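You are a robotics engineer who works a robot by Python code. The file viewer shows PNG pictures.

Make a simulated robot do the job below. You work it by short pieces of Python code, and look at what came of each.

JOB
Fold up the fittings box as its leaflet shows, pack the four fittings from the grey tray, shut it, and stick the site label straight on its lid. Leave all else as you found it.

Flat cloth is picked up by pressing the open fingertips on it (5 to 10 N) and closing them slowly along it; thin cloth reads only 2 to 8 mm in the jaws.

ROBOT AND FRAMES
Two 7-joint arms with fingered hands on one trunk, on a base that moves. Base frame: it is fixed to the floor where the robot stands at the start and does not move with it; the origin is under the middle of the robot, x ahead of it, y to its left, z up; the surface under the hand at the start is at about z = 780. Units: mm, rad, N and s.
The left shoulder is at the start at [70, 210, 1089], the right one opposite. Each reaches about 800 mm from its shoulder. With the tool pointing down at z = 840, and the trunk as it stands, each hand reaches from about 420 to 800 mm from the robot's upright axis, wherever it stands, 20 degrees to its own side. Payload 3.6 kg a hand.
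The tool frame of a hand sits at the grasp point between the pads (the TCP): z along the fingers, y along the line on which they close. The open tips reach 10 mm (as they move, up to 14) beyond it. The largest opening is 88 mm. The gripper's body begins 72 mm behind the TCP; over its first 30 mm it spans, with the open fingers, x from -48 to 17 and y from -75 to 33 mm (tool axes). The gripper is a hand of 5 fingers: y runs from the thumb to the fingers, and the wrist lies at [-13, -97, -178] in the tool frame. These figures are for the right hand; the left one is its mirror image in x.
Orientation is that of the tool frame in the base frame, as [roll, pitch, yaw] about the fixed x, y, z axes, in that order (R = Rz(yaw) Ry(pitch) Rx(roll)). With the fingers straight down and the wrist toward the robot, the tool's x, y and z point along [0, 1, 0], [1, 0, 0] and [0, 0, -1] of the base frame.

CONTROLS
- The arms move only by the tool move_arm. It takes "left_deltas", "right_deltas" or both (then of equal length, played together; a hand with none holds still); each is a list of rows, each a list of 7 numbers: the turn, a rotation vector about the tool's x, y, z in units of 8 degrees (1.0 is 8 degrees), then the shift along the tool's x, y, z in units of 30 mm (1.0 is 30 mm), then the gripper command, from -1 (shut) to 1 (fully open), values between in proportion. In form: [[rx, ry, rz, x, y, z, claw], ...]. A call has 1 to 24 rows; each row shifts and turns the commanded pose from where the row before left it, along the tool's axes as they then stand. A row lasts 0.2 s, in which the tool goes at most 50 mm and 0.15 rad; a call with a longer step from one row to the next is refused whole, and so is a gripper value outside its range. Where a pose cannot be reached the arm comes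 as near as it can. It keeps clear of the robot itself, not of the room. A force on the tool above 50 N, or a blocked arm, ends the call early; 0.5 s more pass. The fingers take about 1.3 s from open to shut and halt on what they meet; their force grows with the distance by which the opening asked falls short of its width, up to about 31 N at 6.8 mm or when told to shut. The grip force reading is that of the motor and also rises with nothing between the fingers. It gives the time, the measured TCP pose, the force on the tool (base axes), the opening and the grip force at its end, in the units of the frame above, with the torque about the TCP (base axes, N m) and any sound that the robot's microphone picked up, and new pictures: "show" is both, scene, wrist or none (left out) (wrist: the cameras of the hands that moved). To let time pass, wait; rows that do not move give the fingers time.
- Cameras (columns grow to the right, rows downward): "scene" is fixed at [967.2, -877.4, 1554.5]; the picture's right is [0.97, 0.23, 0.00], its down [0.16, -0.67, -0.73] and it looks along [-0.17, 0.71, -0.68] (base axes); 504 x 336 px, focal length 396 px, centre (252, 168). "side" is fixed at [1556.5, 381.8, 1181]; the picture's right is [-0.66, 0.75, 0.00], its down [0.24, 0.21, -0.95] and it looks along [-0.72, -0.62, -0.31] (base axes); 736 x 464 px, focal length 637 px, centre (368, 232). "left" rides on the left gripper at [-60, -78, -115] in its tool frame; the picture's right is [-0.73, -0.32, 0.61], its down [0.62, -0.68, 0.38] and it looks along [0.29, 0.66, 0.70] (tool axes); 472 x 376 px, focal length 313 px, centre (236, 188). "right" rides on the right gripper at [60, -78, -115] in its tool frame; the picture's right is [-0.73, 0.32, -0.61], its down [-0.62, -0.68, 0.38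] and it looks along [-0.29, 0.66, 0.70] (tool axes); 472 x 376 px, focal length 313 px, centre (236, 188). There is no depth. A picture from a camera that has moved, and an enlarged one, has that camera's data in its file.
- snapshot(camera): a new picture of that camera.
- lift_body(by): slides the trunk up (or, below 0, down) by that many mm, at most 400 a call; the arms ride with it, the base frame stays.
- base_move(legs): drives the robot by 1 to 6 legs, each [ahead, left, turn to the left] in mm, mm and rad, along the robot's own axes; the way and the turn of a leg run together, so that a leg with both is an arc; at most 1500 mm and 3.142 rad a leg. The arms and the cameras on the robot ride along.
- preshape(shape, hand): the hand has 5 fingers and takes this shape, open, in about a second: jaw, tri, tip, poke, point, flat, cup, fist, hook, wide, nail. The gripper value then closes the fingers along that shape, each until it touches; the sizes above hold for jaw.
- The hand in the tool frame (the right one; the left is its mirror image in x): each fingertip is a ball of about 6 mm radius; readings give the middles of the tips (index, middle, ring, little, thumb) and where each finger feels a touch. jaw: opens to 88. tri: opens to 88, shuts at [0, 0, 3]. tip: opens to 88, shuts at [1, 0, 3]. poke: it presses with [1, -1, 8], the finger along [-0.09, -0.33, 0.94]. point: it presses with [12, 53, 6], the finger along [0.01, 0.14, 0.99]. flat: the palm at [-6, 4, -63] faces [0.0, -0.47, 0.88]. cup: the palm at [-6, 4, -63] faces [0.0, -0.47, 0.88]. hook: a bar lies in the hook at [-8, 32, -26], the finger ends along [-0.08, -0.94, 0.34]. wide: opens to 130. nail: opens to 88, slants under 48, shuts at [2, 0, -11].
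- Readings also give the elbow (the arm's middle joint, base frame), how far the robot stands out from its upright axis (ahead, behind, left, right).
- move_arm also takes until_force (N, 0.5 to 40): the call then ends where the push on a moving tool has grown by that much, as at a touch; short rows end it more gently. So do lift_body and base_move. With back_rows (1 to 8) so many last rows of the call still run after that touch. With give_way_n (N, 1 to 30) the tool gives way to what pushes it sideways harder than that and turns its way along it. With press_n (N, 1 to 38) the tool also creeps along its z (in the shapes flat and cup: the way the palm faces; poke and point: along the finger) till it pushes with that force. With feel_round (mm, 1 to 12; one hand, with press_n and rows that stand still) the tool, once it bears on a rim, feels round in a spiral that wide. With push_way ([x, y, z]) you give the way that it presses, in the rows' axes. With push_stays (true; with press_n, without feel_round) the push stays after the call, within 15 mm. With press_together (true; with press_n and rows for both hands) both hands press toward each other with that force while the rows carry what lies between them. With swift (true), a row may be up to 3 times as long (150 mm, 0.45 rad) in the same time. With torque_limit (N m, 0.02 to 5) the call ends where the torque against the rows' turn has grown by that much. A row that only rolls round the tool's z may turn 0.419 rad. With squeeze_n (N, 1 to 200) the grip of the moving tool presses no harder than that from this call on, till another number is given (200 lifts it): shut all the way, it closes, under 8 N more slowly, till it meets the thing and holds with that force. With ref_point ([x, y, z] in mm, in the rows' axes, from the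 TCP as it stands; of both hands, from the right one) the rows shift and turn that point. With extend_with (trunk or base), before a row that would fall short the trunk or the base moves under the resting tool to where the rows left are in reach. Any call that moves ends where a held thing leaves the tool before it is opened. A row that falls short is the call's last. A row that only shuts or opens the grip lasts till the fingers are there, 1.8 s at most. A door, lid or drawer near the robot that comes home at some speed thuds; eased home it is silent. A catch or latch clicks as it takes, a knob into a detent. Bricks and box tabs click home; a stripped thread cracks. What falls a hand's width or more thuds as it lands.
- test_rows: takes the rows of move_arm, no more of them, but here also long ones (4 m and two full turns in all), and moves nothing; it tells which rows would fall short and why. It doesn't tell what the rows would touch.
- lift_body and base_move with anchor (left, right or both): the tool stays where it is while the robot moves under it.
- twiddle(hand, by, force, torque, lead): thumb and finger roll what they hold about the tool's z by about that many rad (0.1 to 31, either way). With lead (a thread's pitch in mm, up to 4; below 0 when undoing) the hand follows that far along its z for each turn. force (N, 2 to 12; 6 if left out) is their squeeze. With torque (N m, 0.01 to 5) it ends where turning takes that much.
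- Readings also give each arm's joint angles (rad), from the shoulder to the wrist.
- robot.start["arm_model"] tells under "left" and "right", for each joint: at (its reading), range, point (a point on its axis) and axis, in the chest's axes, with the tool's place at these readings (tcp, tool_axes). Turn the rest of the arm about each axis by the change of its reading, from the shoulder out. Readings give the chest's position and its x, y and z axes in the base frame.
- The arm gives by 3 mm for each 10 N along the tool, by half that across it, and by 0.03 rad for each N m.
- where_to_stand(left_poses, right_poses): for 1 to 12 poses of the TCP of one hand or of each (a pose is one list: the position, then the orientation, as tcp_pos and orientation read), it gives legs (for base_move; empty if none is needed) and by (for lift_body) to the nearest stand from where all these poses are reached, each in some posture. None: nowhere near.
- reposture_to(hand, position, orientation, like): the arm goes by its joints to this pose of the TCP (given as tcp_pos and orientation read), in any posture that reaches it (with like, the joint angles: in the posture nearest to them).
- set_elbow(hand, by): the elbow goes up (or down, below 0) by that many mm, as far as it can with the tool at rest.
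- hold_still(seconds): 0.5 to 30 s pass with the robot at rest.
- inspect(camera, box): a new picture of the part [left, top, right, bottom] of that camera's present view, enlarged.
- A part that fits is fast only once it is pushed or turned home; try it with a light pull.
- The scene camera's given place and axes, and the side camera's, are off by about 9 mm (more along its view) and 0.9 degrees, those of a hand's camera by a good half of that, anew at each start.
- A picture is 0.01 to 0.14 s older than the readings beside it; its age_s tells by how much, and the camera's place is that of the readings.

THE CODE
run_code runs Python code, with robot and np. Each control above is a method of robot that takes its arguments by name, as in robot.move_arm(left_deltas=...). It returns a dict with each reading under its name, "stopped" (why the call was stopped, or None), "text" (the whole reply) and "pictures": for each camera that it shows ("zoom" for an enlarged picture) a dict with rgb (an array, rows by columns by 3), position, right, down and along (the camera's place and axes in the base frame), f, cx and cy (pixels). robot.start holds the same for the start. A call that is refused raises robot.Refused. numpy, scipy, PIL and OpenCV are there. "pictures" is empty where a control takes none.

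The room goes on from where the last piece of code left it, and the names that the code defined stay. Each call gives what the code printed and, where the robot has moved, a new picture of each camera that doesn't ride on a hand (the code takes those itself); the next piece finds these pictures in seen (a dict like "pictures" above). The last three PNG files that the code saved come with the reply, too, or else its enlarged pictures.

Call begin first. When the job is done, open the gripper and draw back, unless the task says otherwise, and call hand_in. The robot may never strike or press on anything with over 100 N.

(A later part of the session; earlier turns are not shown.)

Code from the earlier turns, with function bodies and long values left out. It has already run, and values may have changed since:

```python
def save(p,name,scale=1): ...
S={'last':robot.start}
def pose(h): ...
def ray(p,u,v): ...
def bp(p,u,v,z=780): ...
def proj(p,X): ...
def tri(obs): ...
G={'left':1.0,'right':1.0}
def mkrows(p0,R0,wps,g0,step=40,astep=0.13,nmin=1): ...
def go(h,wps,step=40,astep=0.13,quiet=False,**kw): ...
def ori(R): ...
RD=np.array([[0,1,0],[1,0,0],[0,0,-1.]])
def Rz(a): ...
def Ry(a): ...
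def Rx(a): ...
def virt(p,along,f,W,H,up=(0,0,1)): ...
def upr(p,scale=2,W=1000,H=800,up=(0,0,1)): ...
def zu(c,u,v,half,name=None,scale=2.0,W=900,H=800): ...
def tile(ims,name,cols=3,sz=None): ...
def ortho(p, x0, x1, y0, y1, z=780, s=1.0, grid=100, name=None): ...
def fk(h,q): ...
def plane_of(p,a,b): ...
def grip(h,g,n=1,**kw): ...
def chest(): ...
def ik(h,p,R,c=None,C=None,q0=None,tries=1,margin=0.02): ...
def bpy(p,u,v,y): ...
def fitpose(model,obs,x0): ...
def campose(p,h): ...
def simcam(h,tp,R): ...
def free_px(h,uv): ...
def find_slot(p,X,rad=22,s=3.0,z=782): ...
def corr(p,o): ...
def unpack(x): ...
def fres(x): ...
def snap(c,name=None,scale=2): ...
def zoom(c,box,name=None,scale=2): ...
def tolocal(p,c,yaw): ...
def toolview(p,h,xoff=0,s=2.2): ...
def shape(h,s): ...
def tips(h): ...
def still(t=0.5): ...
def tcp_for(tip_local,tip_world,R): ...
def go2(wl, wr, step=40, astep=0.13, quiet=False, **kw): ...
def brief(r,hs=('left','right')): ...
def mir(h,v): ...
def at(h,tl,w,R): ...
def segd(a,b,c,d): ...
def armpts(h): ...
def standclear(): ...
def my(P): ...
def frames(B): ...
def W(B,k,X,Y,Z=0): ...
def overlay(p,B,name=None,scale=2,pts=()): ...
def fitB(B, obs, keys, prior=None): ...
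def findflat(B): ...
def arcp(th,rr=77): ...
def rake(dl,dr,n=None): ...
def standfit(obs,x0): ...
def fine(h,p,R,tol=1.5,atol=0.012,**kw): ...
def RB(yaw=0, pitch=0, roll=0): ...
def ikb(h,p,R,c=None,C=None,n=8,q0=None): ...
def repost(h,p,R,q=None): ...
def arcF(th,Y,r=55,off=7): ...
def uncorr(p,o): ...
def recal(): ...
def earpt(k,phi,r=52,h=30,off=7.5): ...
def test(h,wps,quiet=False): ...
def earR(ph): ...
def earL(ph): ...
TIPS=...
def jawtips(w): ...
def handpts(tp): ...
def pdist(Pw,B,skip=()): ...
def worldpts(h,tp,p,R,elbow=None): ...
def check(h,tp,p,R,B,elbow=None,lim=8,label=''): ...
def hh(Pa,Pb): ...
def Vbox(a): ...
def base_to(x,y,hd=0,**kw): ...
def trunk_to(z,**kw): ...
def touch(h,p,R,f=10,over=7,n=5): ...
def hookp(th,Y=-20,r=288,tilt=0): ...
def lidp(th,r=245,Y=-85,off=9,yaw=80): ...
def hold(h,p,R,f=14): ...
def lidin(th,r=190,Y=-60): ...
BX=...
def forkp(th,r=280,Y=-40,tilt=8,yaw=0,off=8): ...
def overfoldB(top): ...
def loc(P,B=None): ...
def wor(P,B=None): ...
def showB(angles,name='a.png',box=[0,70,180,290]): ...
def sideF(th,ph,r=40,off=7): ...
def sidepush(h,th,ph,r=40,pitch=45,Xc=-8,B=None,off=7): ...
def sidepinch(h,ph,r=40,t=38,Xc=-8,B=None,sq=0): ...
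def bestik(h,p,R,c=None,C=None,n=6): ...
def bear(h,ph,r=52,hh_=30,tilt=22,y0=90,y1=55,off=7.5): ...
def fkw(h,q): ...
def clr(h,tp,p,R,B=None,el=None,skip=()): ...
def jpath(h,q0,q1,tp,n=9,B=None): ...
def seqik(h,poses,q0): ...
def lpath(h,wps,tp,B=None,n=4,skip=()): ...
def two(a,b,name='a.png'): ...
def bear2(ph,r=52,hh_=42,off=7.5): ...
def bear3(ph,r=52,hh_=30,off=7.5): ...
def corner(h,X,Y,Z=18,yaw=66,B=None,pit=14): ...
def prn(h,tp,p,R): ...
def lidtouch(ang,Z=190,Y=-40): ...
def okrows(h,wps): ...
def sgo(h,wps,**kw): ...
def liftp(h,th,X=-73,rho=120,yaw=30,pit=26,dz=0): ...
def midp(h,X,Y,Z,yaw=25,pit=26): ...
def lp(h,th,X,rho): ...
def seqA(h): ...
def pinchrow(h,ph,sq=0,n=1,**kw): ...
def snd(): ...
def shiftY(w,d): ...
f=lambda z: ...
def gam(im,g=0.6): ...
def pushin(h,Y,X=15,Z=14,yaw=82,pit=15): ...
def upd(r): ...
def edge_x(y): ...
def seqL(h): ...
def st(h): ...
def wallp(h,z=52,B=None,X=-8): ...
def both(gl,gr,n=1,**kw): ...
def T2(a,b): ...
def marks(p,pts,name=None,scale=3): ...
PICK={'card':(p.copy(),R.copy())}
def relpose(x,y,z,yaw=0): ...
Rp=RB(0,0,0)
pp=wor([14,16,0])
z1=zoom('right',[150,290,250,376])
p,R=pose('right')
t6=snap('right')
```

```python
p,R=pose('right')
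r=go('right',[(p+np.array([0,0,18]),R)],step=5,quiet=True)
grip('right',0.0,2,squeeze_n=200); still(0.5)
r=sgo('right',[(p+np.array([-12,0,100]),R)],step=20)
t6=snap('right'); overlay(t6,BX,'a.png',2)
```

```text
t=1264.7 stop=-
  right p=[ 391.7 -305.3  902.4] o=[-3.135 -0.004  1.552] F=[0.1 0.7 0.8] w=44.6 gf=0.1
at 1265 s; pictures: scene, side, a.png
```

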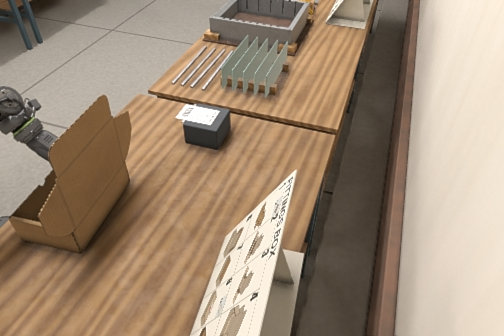

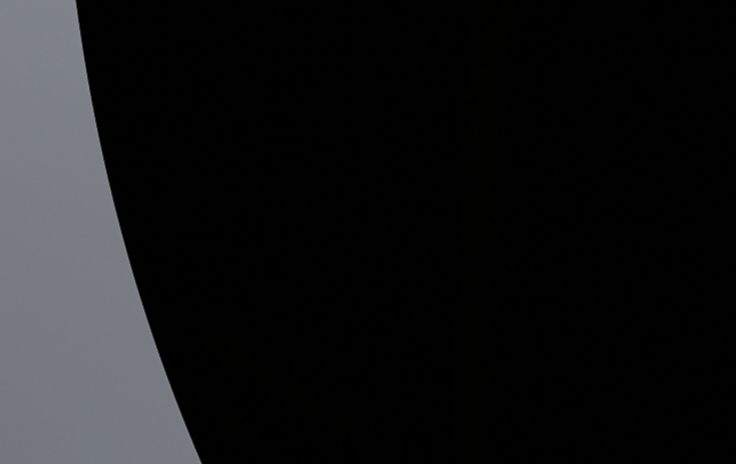

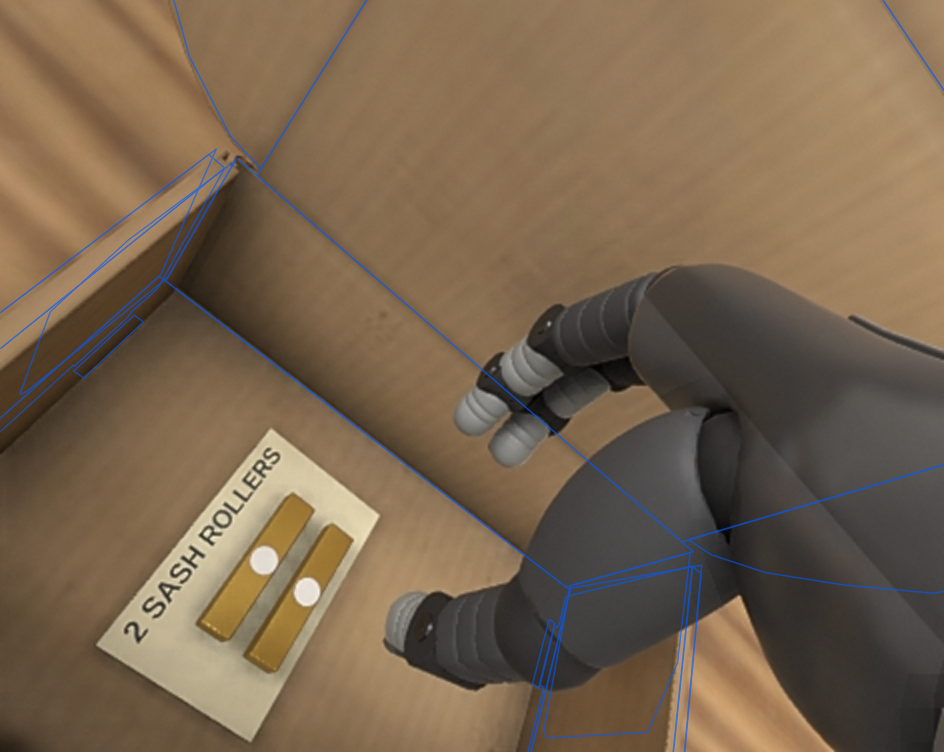

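```python
print([loc(bp(t6,u/2,v/2,784)).round(0).tolist() for u,v in ((271,428),(380,515),(250,742),(97,645))])
w=[(wor([-50,-60,130]),RD),relpose(460,-200,905)]
lpath('right',w,TIPS['jaw']); r=sgo('right',w,step=30)
base_to(50,-510,-22)
print(pose('right')[0],S['last']['right_elbow'],S['last']['right_joint angles'],pose('left')[0])
shape('right','nail'); grip('right',0.0,2); still(0.5)
print(S['last']['right_grip_width'],S['last']['right_fingertips'])
Rc=Rz(-10)@RD
w=[(np.array([560,-860,860.]),Rc),(np.array([625,-850,830.]),Rc)]
r=sgo('right',w,step=30); print(S['last']['right_elbow'])
t7=snap('right')
marks(t7,[(662+43.5*np.cos(a),-855.5+43.5*np.sin(a),792) for a in np.arange(0,6.28,0.3)]+[(664+16*np.cos(a),-853+16*np.sin(a),792) for a in np.arange(0,6.28,0.6)],'a.png')
```

```text
[[52.0, 51.0, 2.0], [49.0, -9.0, 2.0], [-46.0, -4.0, 2.0], [-43.0, 55.0, 2.0]]
[('lid', 39, 11, 115), ('sR', 38, 1, 116)]
t=1266.6 stop=-
  right p=[ 314.6 -465.1  906.5] o=[ 3.135 -0.001  1.572] F=[-0.4  0.7 -0.3] w=44.6 gf=0.1
base None [46.0, -507.1, -0.381]
[ 398.2 -863.4  906.4] [112.0, -1025.8, 1211.2] [1.548, 1.004, -2.08, 2.194, 0.508, -1.059, 1.595] [ 524.3 -293.7 1215.6]
44.4 [[0.6, 27.7, -11.0], [-8.6, -3.0, -39.4], [-21.3, -6.6, -45.1], [-29.6, -6.6, -51.5], [0.9, -28.2, -11.1]]
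t=1275.7 stop=-
  right p=[ 624.9 -849.6  829.9] o=[-3.136  0.002  1.395] F=[-1.   0.   0.1] w=44.4 gf=0.0
[279.1, -895.8, 1159.2]
at 1276 s; pictures: scene, side, a.png
```

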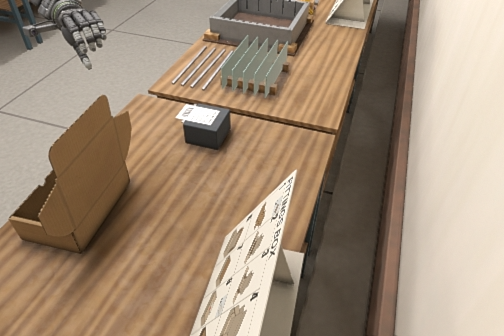

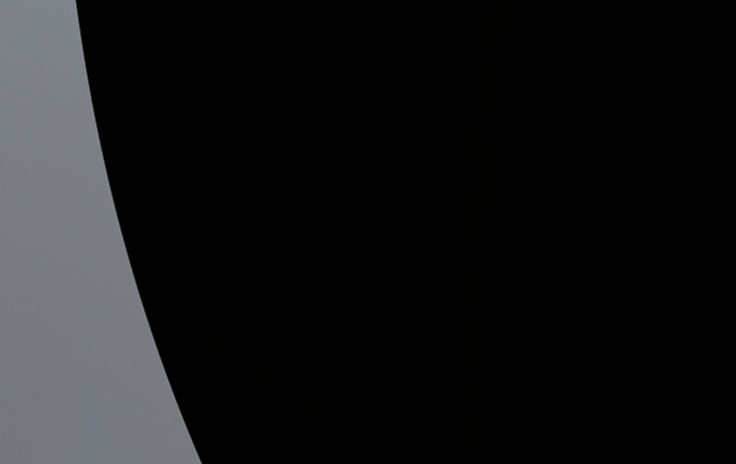

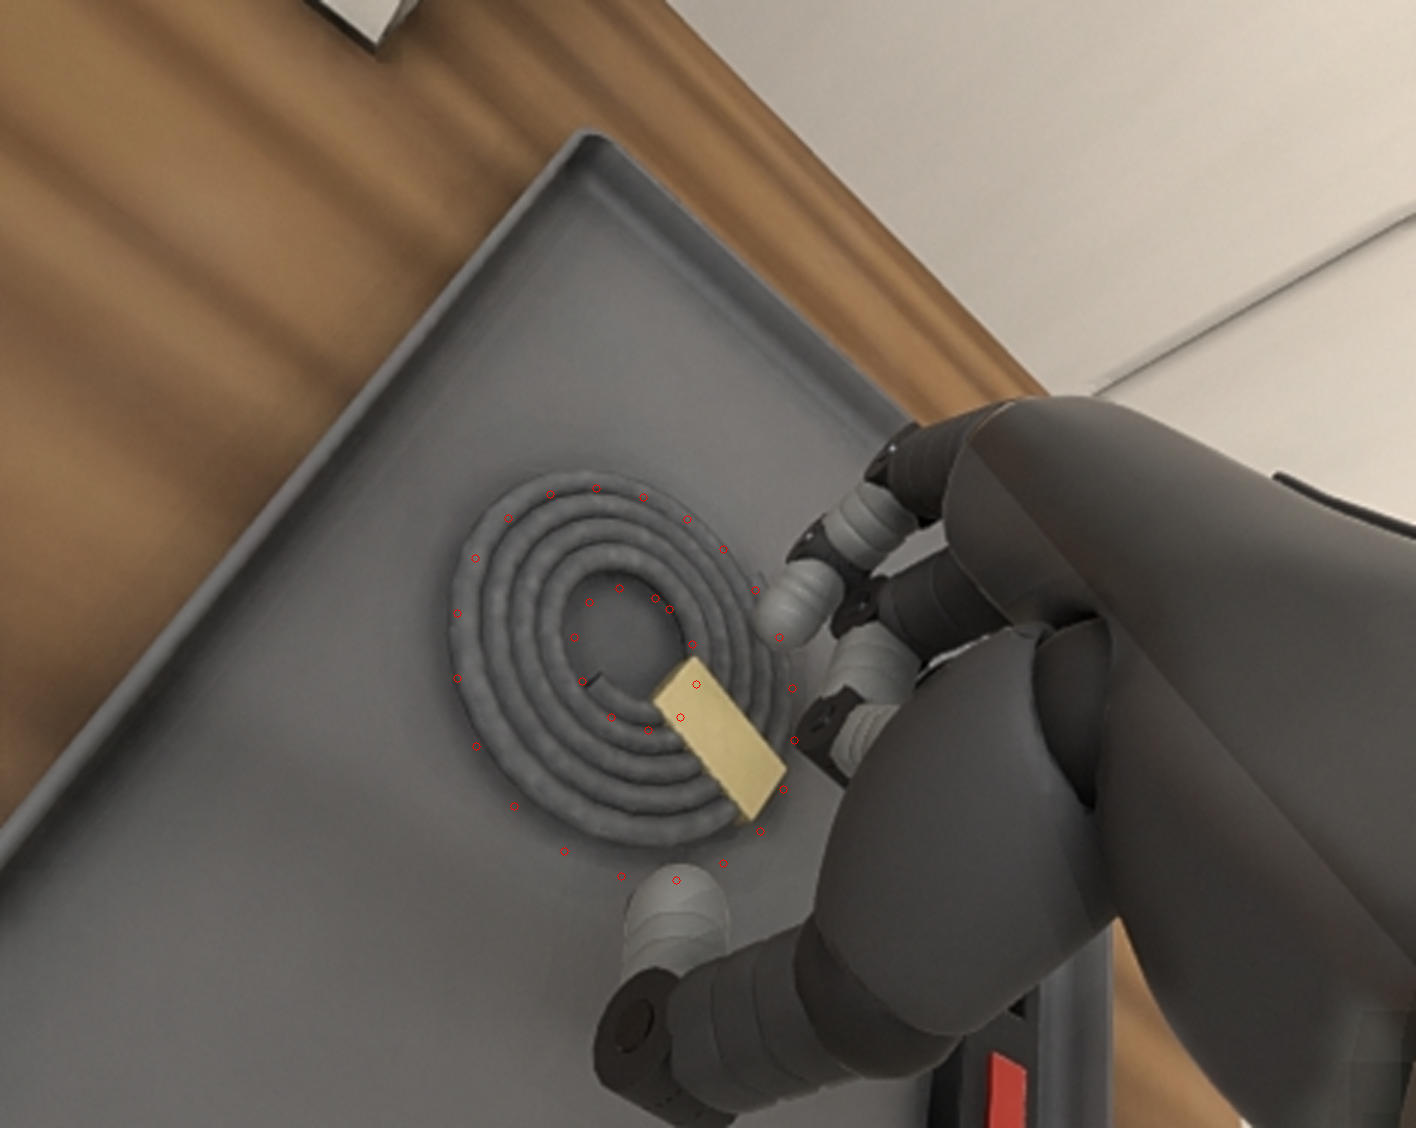

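```python
print([bp(t7,u/3,v/3,792).round(0).tolist() for u,v in ((575,815),(520,770),(597,690),(610,575),(625,635),(655,700))])
pg=np.array([639.5,-848,797.])
r=go('right',[(pg,Rc)],step=8,quiet=True); fine('right',pg,Rc)
r=go('right',[(pg-np.array([0,0,20]),Rc)],step=2,until_force=2.5); still(0.5)
print(np.round(tips('right')[[0,4]],1).tolist(),S['last'].get('right_touch'))
t7=snap('right'); save(t7,'a.png',2)
```

```text
[[626.0, -849.0, 792.0], [629.0, -836.0, 792.0], [652.0, -846.0, 792.0], [679.0, -841.0, 792.0], [667.0, -848.0, 792.0], [657.0, -860.0, 792.0]]
t=1280.5 stop=stopped in row 11 (right hand): the force on the tool changed by as much as was asked; the commanded pose now 
  right p=[ 639.1 -848.6  780. ] o=[ 3.141 -0.001  1.396] F=[-0.1  0.2  1.7] w=44.5 gf=0.1 touch=[None, None, None, None, [-3.5, -25.5, -4.0]]
[[666.3, -852.8, 791.0], [610.7, -844.3, 791.1]] [None, None, None, None, [-2.8, -25.9, -3.7]]
at 1281 s; pictures: scene, side, a.png
```

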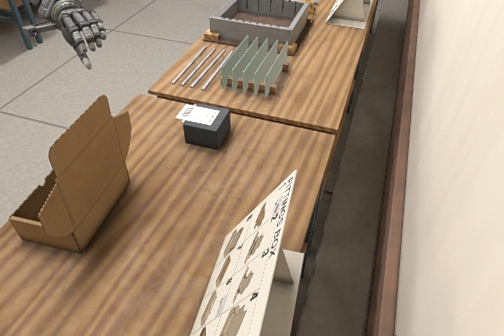

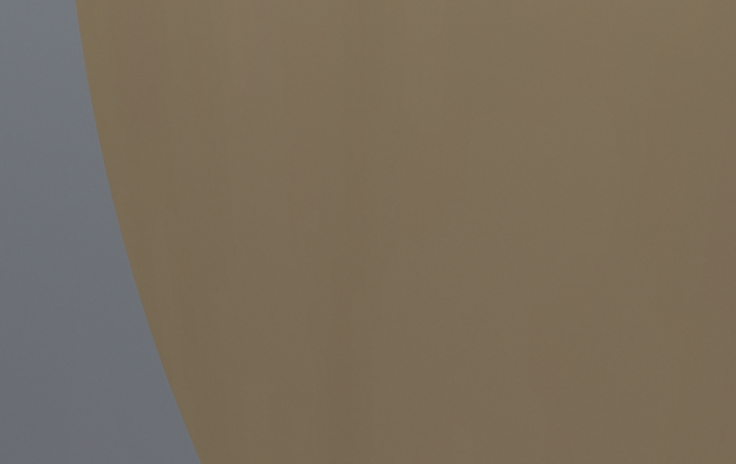

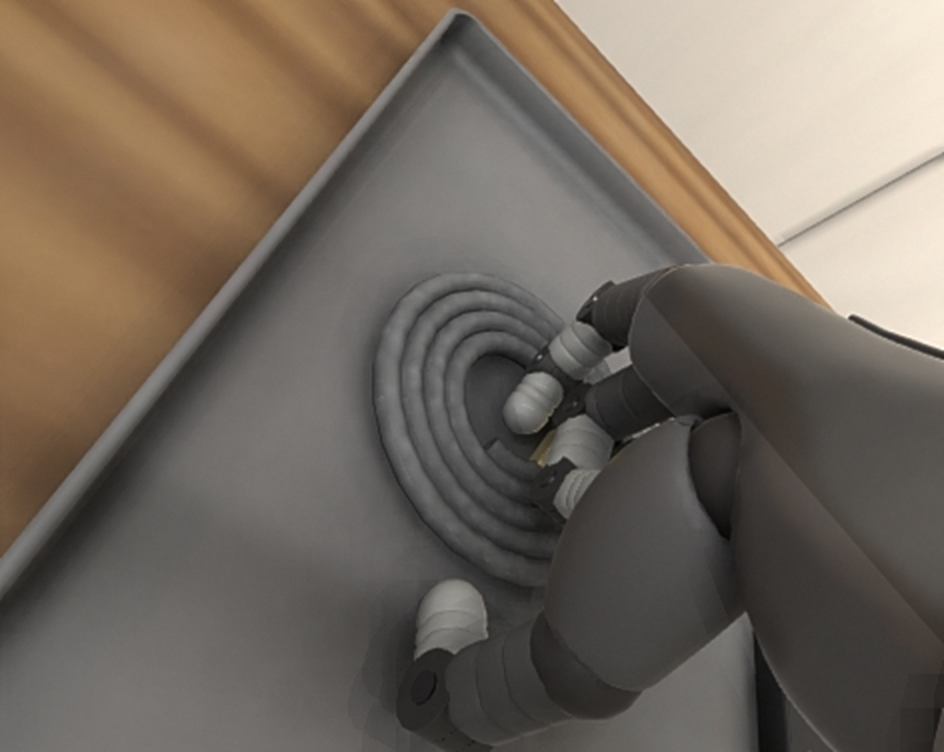

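```python
G['right']=-1
r=upd(robot.move_arm(right_deltas=[[0,0,0,0,0,0,-1]]*6,squeeze_n=5,press_n=2)); brief(r,('right',)); still(0.6)
print(S['last']['right_grip_width'],S['last']['right_gripper_force'],np.round(tips('right')[[0,4]],1).tolist(),S['last'].get('right_touch'))
p,R=pose('right'); PICK['coil']=(p.copy(),R.copy())
r=go('right',[(p+np.array([0,0,24]),R)],step=6); still(0.5)
t7=snap('right'); save(t7,'a.png',2)
```

```text
t=1283.7 stop=-
  right p=[ 639.4 -848.9  779.9] o=[ 3.14  -0.001  1.396] F=[-0.38  0.03  2.72] w=24.9 gf=5.1 touch=[[0.7, 14.3, -7.0], None, None, None, [2.2, -16.5, -9.2]]
24.9 4.7 [[657.2, -850.3, 789.7], [619.4, -844.2, 790.8]] [[0.9, 14.3, -5.9], None, None, None, [2.1, -15.2, -8.3]]
t=1285.7 stop=-
  right p=[ 637.7 -847.9  803.7] o=[ 3.14  -0.001  1.396] F=[-1.8  0.2 -0.8] w=24.2 gf=5.0 touch=[[0.9, 14.0, -8.0], None, None, None, [1.9, -15.7, -8.3]]
at 1286 s; pictures: scene, side, a.png
```

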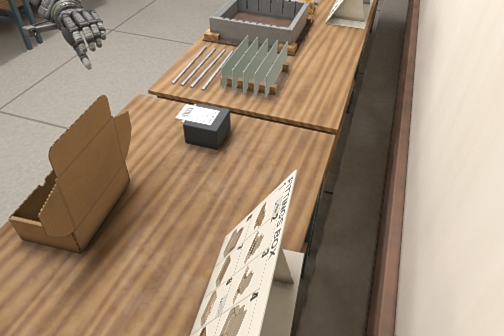

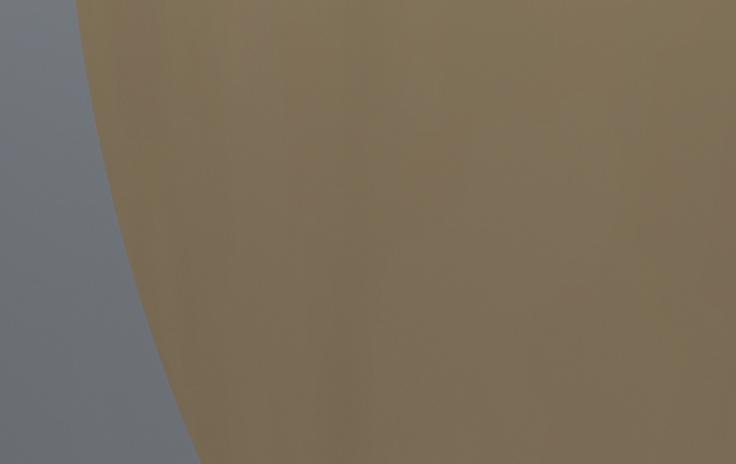

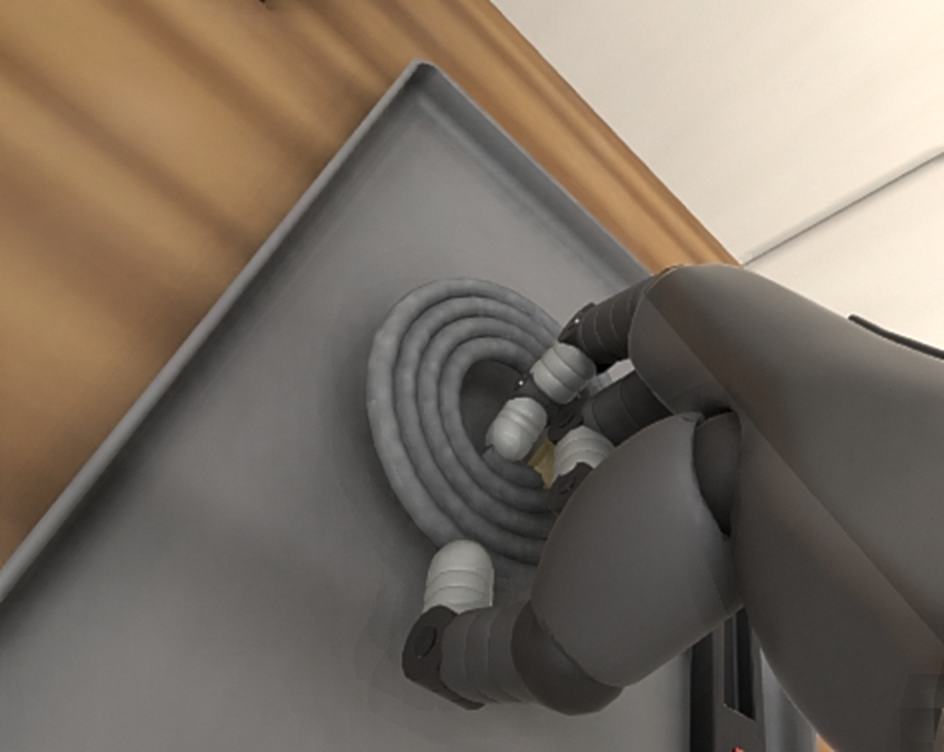

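```python
p,R=pose('right')
w=[(p+np.array([-10,0,60]),R),relpose(470,-220,895)]
r=sgo('right',w,step=20,astep=0.08)
base_to(-140,-300,0)
print(pose('right')[0],S['last']['right_grip_width'])
tpR=np.array(S['last']['right_fingertips'])
pp=wor([-5,-57,0]); Rp=RB(0,0,0)
w=[(wor([-25,-70,115]),Rp),(pp+np.array([-3,0,95]),Rp),(pp+np.array([0,0,30]),Rp)]
lpath('right',w,tpR,skip=('base',)); check('right',tpR,pp+np.array([0,0,-4]),Rp,BX,lim=20); print(okrows('right',w+[(pp+np.array([0,0,-6]),Rp)])[0])
t6=snap('right'); overlay(t6,BX,'a.png',2)
```

```text
t=1289.9 stop=-
  right p=[ 400.9 -885.6  895.4] o=[-3.141  0.     1.191] F=[-0.9  0.  -0.1] w=24.7 gf=4.7 touch=[[0.4, 13.7, -8.3], None, None, None, [1.7, -15.9, -6.6]]
base None [-138.1, -296.3, -0.004]
[ 330.8 -516.7  894.3] 25.0
[('SR', 40, 4, 119), ('lid', 39, 10, 101), ('IR', 19, 13, 36)]
 right base{4: 0, 0: 1, 10: 6, 14: 9} F{22: 13, 21: 17, 14: 19} eBR{13: 17, 20: 19} sR{13: 17} IR{13: 15, 20: 18} table{4: 2, 0: 3, 10: 8, 14: 11}
True
at 1293 s; pictures: scene, side, a.png
```

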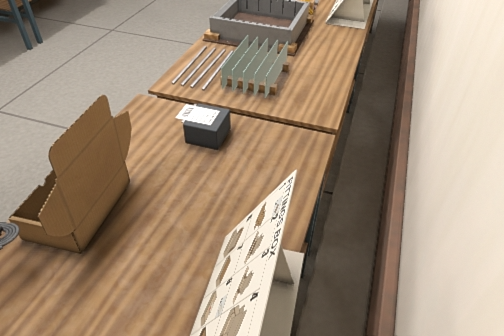

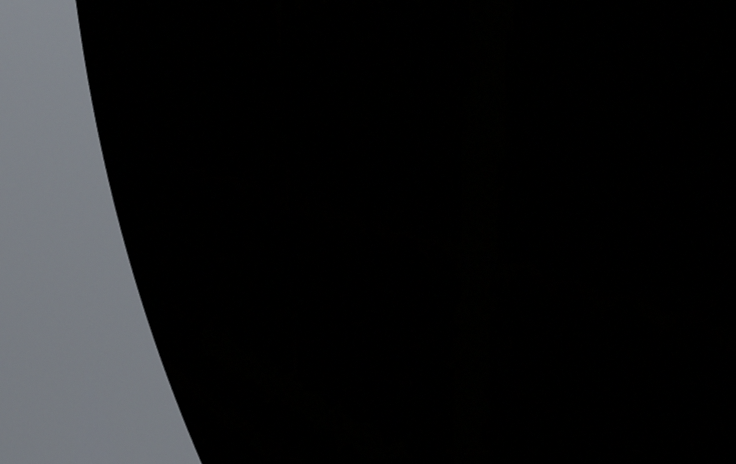

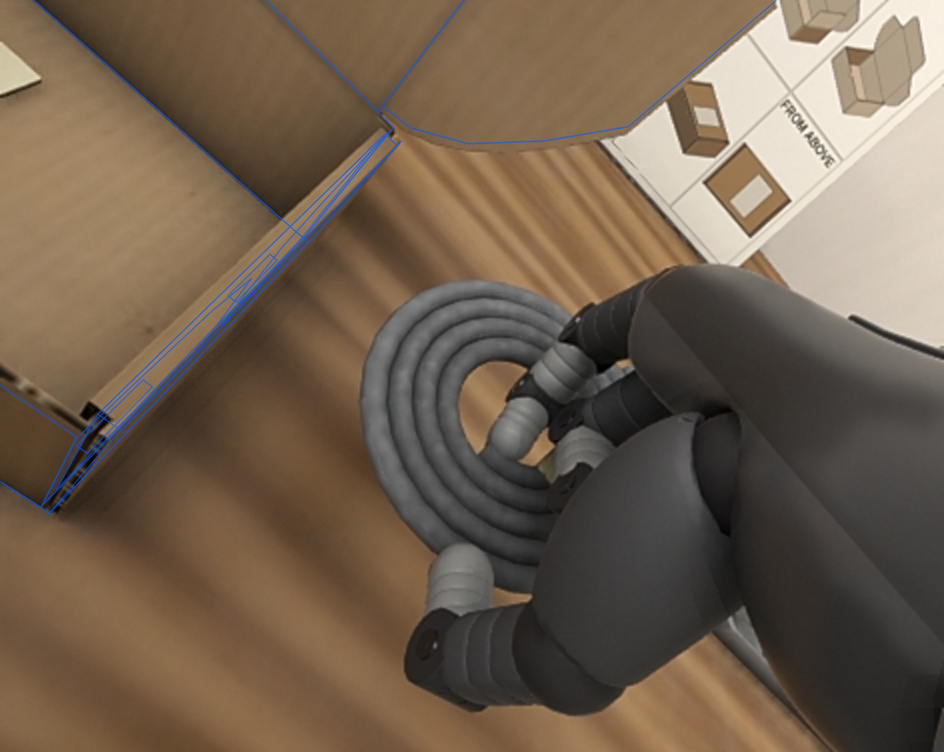

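```python
r=sgo('right',w,step=20)
r=go('right',[(pp+np.array([0,0,12]),Rp)],step=5,quiet=True)
r=go('right',[(pp+np.array([0,0,-8]),Rp)],step=2,until_force=2.5)
p,R=pose('right'); print(loc(p).round(1))
r=go('right',[(p+np.array([0,0,1.0]),R)],quiet=True)
grip('right',-0.1,3); still(0.6)
r=go('right',[(p+np.array([0,0,20]),R)],step=4); 
t6=snap('right'); overlay(t6,BX,'a.png',2)
```

```text
t=1296.2 stop=-
  right p=[ 386.8 -375.6  811.4] o=[ 3.141 -0.002  1.555] F=[-0.8  0.3  0. ] w=24.3 gf=4.7 touch=[[-0.3, 13.8, -8.6], None, None, None, [0.2, -16.2, -6.0]]
t=1299.9 stop=stopped in row 10 (right hand): the force on the tool changed by as much as was asked; the commanded pose now 
  right p=[ 385.8 -375.8  780.2] o=[-3.141 -0.001  1.556] F=[-0.2  0.   0.3] w=24.3 gf=5.2 touch=[[0.8, 15.0, -7.9], None, None, None, [2.3, -15.5, -7.2]]
[ -5.  -56.9  -1.3]
t=1304.5 stop=-
  right p=[ 386.2 -378.7  800.3] o=[-3.141 -0.001  1.556] F=[-0.6  0.   0.4] w=40.8 gf=0.0
at 1304 s; pictures: scene, side, a.png
```

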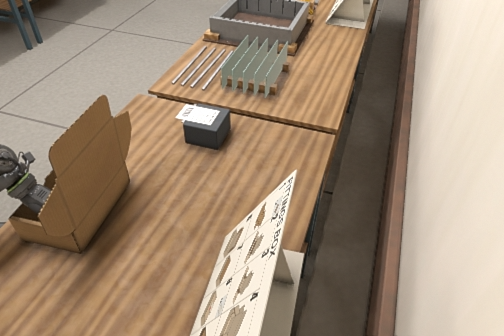

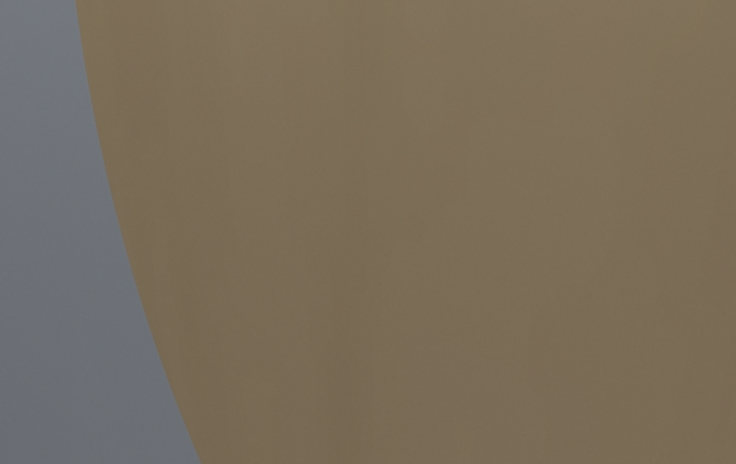

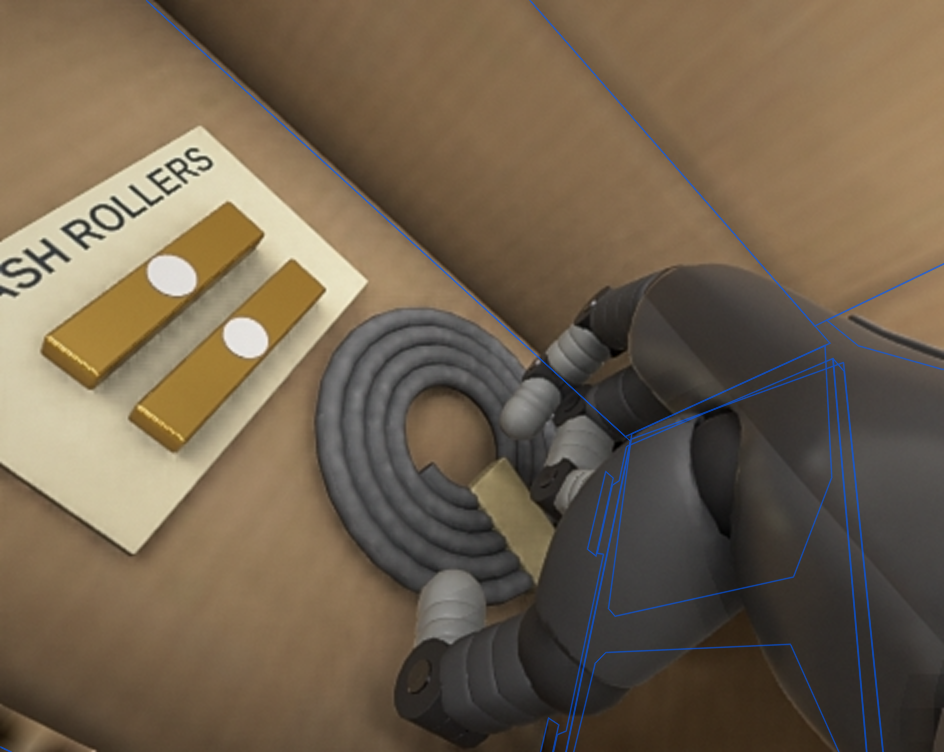

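```python
print([loc(bp(t6,u/2,v/2,787)).round(0).tolist() for u,v in ((450,440),(316,430),(410,308),(470,603))])
p,R=pose('right')
w=[(p+np.array([-3,0,90]),R),relpose(460,-220,905)]
lpath('right',w,TIPS['nail']); r=sgo('right',w,step=25)
shape('right','jaw')
base_to(-50,-480,-10)
Rs=Rz(1.5)@RD
w=[(np.array([480,-800,860.]),Rs,0.4),(np.array([498,-801,825.]),Rs,0.4)]
r=sgo('right',w,step=30,squeeze_n=200); fine('right',*w[-1][:2]); print(S['last']['right_elbow'])
t8=snap('right'); tp=tips('right')
marks(t8,[(518.9,-769,794),(520.9,-843.5,794),(471.6,-844.7,794),(470.6,-770.2,794)]+[(t[0],t[1],786) for t in tp[[0,1,2,4]]],'a.png')
```

```text
[[21.0, -52.0, 5.0], [-2.0, -19.0, 5.0], [50.0, -23.0, 5.0], [-15.0, -76.0, 5.0]]
[('IR', 19, 13, 47), ('SR', 42, 4, 119)]
t=1307.3 stop=-
  right p=[ 320.  -518.8  906.8] o=[ 3.14  -0.003  1.572] F=[ 0.  -0.2  0.2] w=40.8 gf=0.0
base None [-47.8, -474.5, -0.178]
t=1313.1 stop=-
  right p=[ 497.6 -798.9  825.5] o=[-3.141  0.003  1.597] F=[ 0.1 -0.2  0.1] w=62.2 gf=0.1
[186.4, -917.5, 1174.3]
at 1314 s; pictures: scene, side, a.png
```

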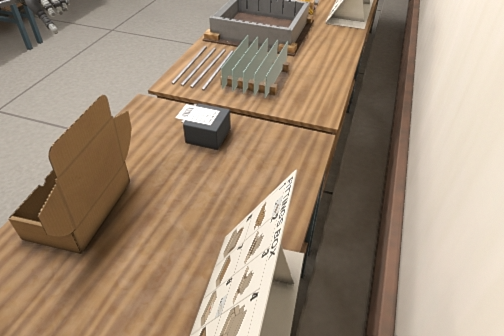

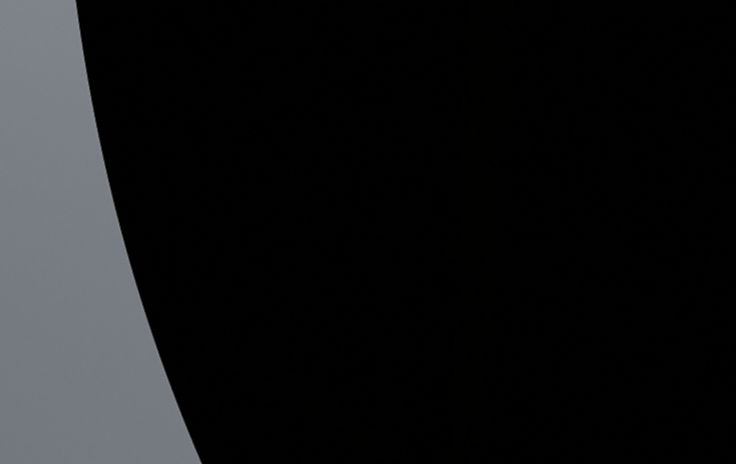

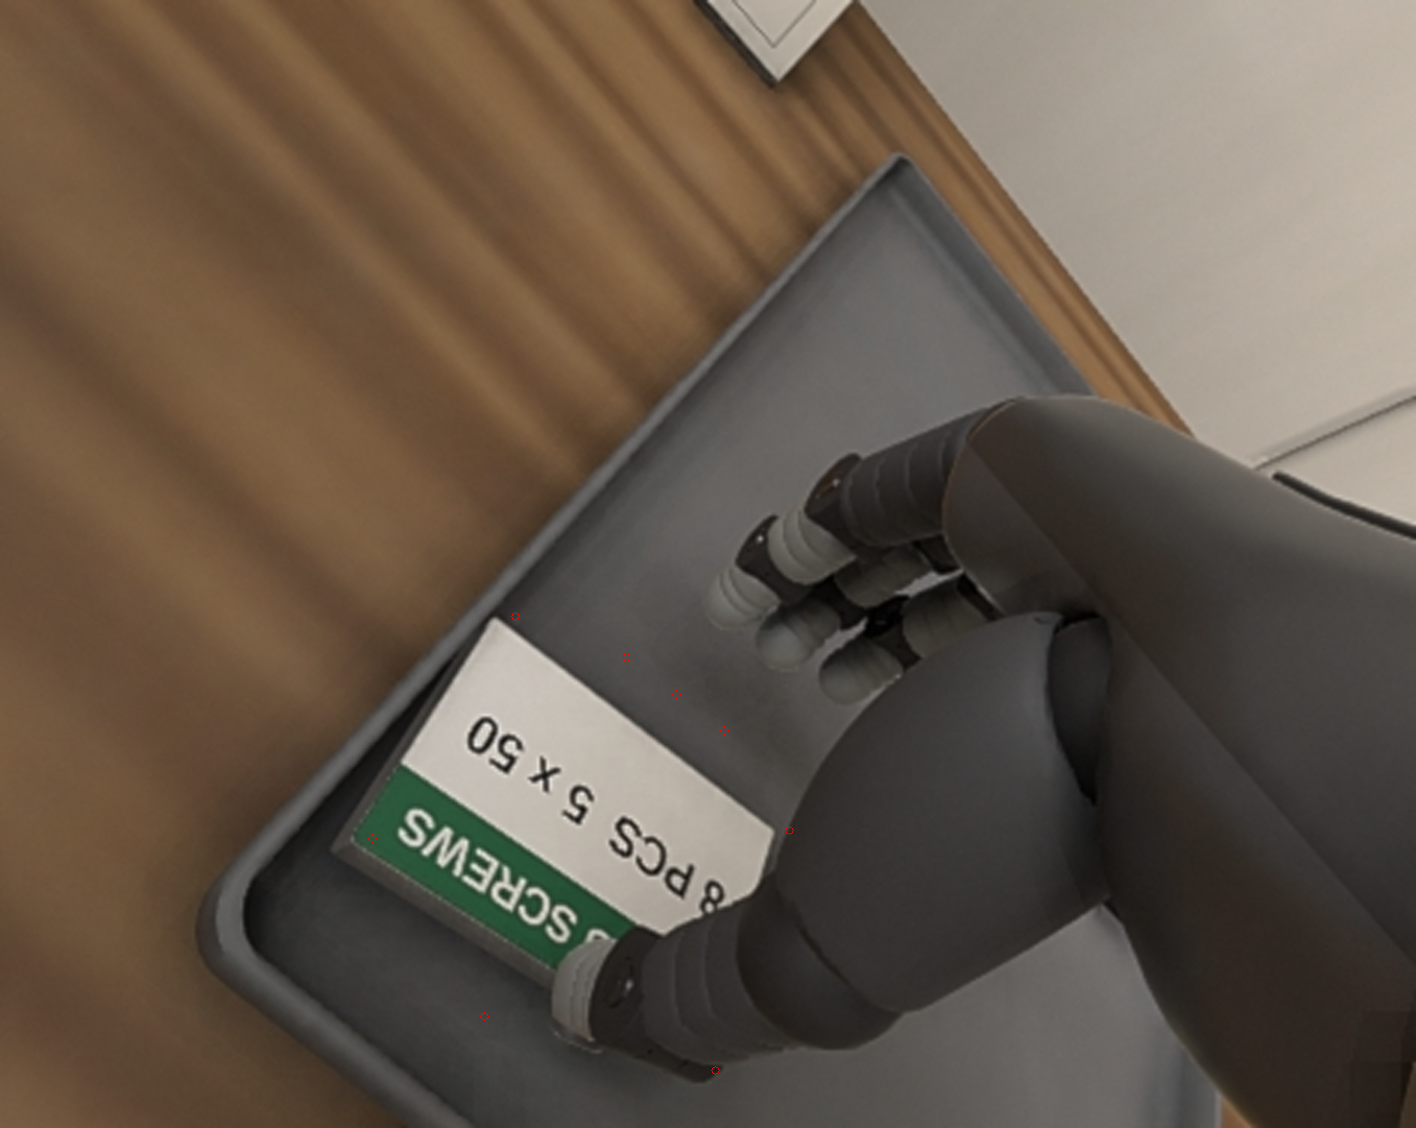

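```python
pg=np.array([495.5,-799,808.])
r=go('right',[(pg,Rs)],step=8,quiet=True); fine('right',pg,Rs)
r=go('right',[(pg-np.array([0,0,18]),Rs)],step=2,until_force=2)
p,R=pose('right'); print(np.round(tips('right'),0).tolist())
r=go('right',[(p+np.array([0,0,0.7]),R)],quiet=True)
grip('right',-1,1,squeeze_n=8); still(0.7)
print(S['last']['right_grip_width'],S['last']['right_gripper_force'],S['last']['right_mean force'],S['last'].get('right_touch'),np.round(tips('right'),0).tolist())
p,R=pose('right'); PICK['screws']=(p.copy(),R.copy())
r=go('right',[(p+np.array([2,-3,30]),R)],step=6); still(0.5); print(S['last']['right_mean force'])
t5=snap('right'); save(t5,'a.png',2)
```

```text
t=1318.1 stop=stopped in row 9 (right hand): the force on the tool changed by as much as was asked; the commanded pose now l
  right p=[ 494.8 -797.4  794.5] o=[ 3.138 -0.006  1.597] F=[-0.2  0.9  0.5] w=61.9 gf=0.1 touch=[None, [-9.8, 36.8, 9.9], None, None, None]
[[531.0, -791.0, 791.0], [532.0, -805.0, 792.0], [533.0, -820.0, 795.0], [533.0, -831.0, 806.0], [458.0, -799.0, 792.0]]
41.3 8.2 [0.14, -0.1, 0.01] [[5.1, 22.3, 2.9], [-9.2, 21.7, 3.5], [-23.8, 21.2, 0.3], None, [-0.3, -26.1, 2.7]] [[520.0, -792.0, 792.0], [520.0, -806.0, 792.0], [522.0, -820.0, 795.0], [517.0, -833.0, 805.0], [464.0, -798.0, 793.0]]
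t=1322.4 stop=-
  right p=[ 496.  -801.5  824.6] o=[ 3.138 -0.006  1.597] F=[-0.5  0.8 -0.8] w=41.3 gf=7.7 touch=[[5.4, 21.4, 3.6], [-9.0, 21.6, 3.2], [-23.1, 21.5, 0.2], None, [-0.1, -25.9, 1.8]]
[-0.09, -0.04, -0.57]
at 1323 s; pictures: scene, side, a.png
```

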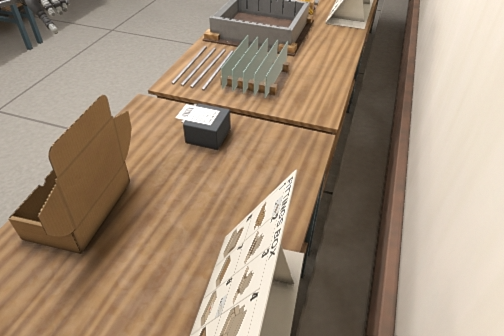

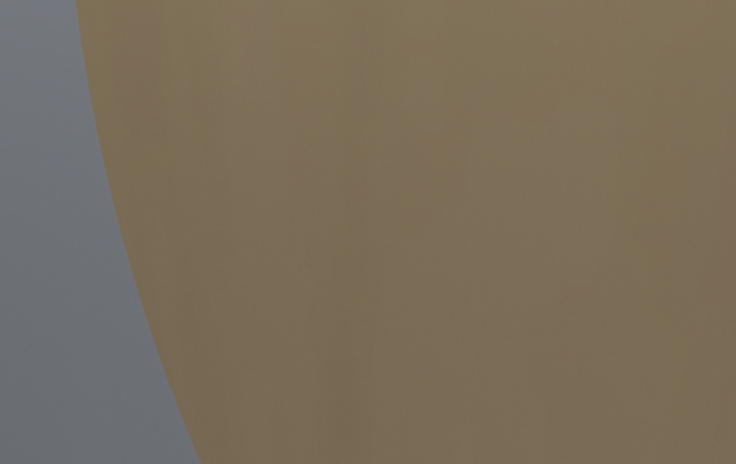

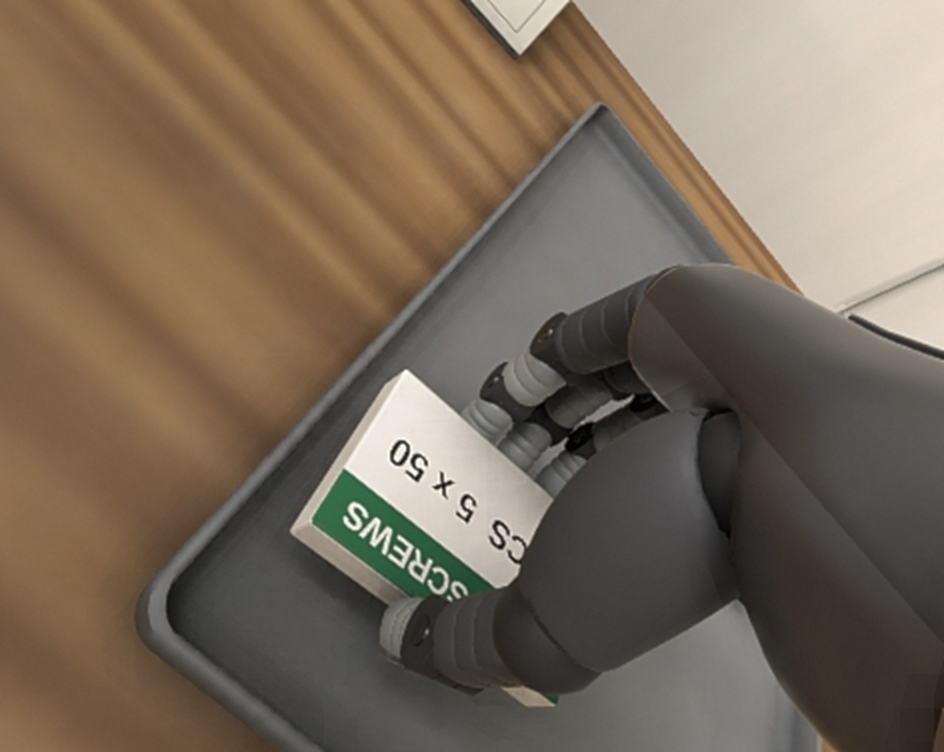

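```python
p,R=pose('right')
w=[(p+np.array([-10,0,50]),R),relpose(460,-220,905)]
r=sgo('right',w,step=22,astep=0.08)
base_to(-140,-300,0)
tpR=np.array(S['last']['right_fingertips'])
pp=wor([18,-45,0]); Rp=RB(0,0,0)
w=[(wor([-20,-70,125]),Rp),(pp+np.array([-5,0,110]),Rp),(pp+np.array([0,0,45]),Rp)]
lpath('right',w,tpR,skip=('base',)); check('right',jawtips(58),pp+np.array([0,0,16]),Rp,BX,lim=15)
r=sgo('right',w,step=20)
r=go('right',[(pp+np.array([0,0,28]),Rp)],step=5,quiet=True)
r=go('right',[(pp+np.array([0,0,10]),Rp)],step=2,until_force=2.5)
p,R=pose('right'); print(loc(p).round(1))
grip('right',0.28,3); still(0.6)
r=go('right',[(p+np.array([0,0,22]),R)],step=4); 
t6=snap('right'); overlay(t6,BX,'a.png',2)
```

```text
t=1325.3 stop=-
  right p=[ 369.6 -773.1  907.5] o=[-3.142 -0.002  1.39 ] F=[-0.8  0.  -1.3] w=41.7 gf=8.6 touch=[[5.2, 22.3, 3.1], [-8.9, 20.6, 3.0], [-23.2, 20.9, 1.0], None, [0.0, -25.8, 3.1]]
   SOUND: heard: thud
base stopped in leg 1: the held thing left the tool; the commanded pose is now the measured one [-95.1, -386.2, -0.178]
[('SR', 39, 0, 117), ('lid', 37, 11, 102), ('B', 29, 11, 37)]
 right base{1: 6, 0: 6, 4: 6, 2: 9} B{11: 6, 12: 8, 10: 8} table{1: 8, 0: 9, 4: 9, 2: 11}
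t=1333.2 stop=-
  right p=[ 411.7 -366.3  824.4] o=[-3.138  0.001  1.555] F=[ 1.  -0.1 -0.1] w=0.0 gf=8.0
t=1336.6 stop=stopped in row 8 (right hand): the force on the tool changed by as much as was asked; the commanded pose now l
  right p=[ 409.1 -361.8  799.1] o=[-3.138  0.001  1.557] F=[ 0.5 -0.1 -0.2] w=0.0 gf=7.7
[ 18.1 -42.6  17.6]
t=1341.0 stop=-
  right p=[ 409.7 -363.   818.7] o=[-3.14   0.001  1.557] F=[0.6 0.  0.8] w=58.0 gf=0.0
at 1341 s; pictures: scene, side, a.png
```

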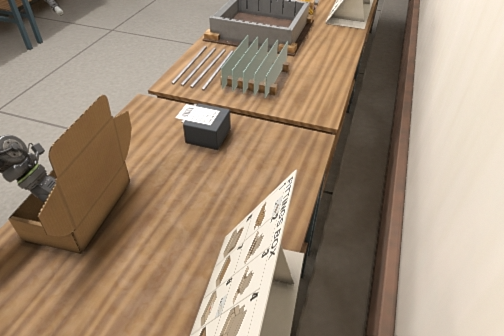

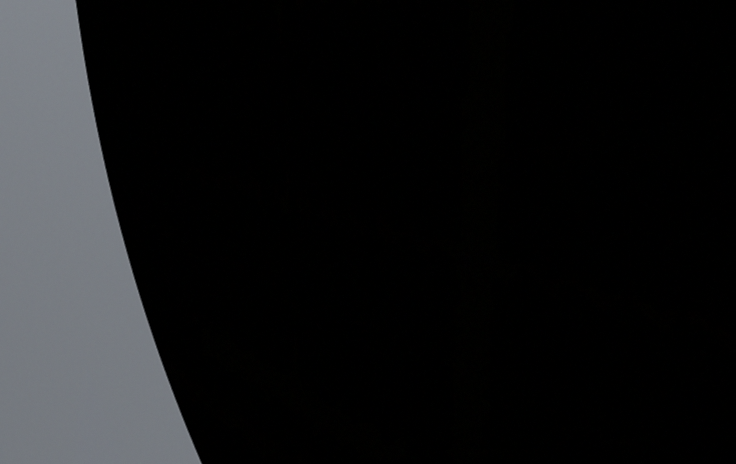

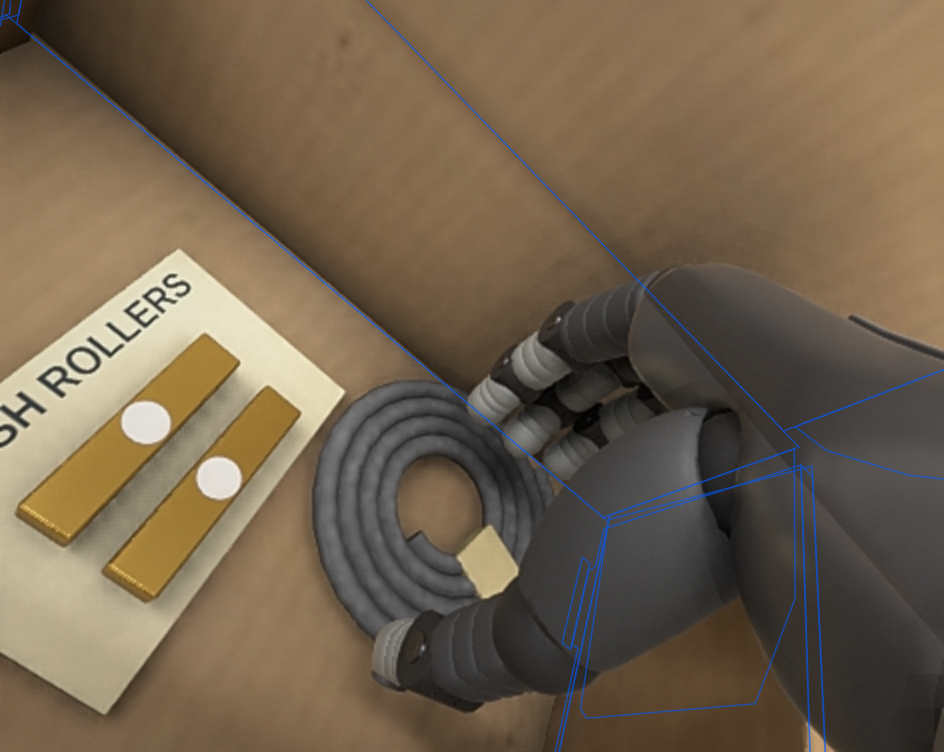

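```python
_base_to0=base_to if '_base_to0' not in globals() else _base_to0
def base_to(x,y,hd=0,**kw):
    r=_base_to0(x,y,hd,**kw)
    if S['last'].get('stopped'): raise Exception('base stopped: '+str(S['last']['stopped']))
    return r
_go0=go if '_go0' not in globals() else _go0
def go(h,wps,step=40,astep=0.13,quiet=False,**kw):
    r=_go0(h,wps,step=step,astep=astep,quiet=quiet,**kw)
    s=S['last'].get('stopped')
    if s and ('left the tool' in s or 'until_force' not in kw): raise Exception('arm stopped: '+str(s))
    return r
p,R=pose('right')
w=[(p+np.array([-8,0,85]),R),(np.array([290,-560,930.]),Rz(-35)@RD)]
lpath('right',w,TIPS['jaw']); r=sgo('right',w,step=25)
t9=snap('right'); save(t9,'a.png',2)
```

```text
[('lid', 6, 11, 51), ('IR', 42, 1, 121)]
t=1344.3 stop=-
  right p=[ 290.3 -561.5  928.6] o=[-3.141 -0.008  0.966] F=[-0.6  0.2  0.5] w=58.0 gf=0.1
at 1344 s; pictures: scene, side, a.png
```

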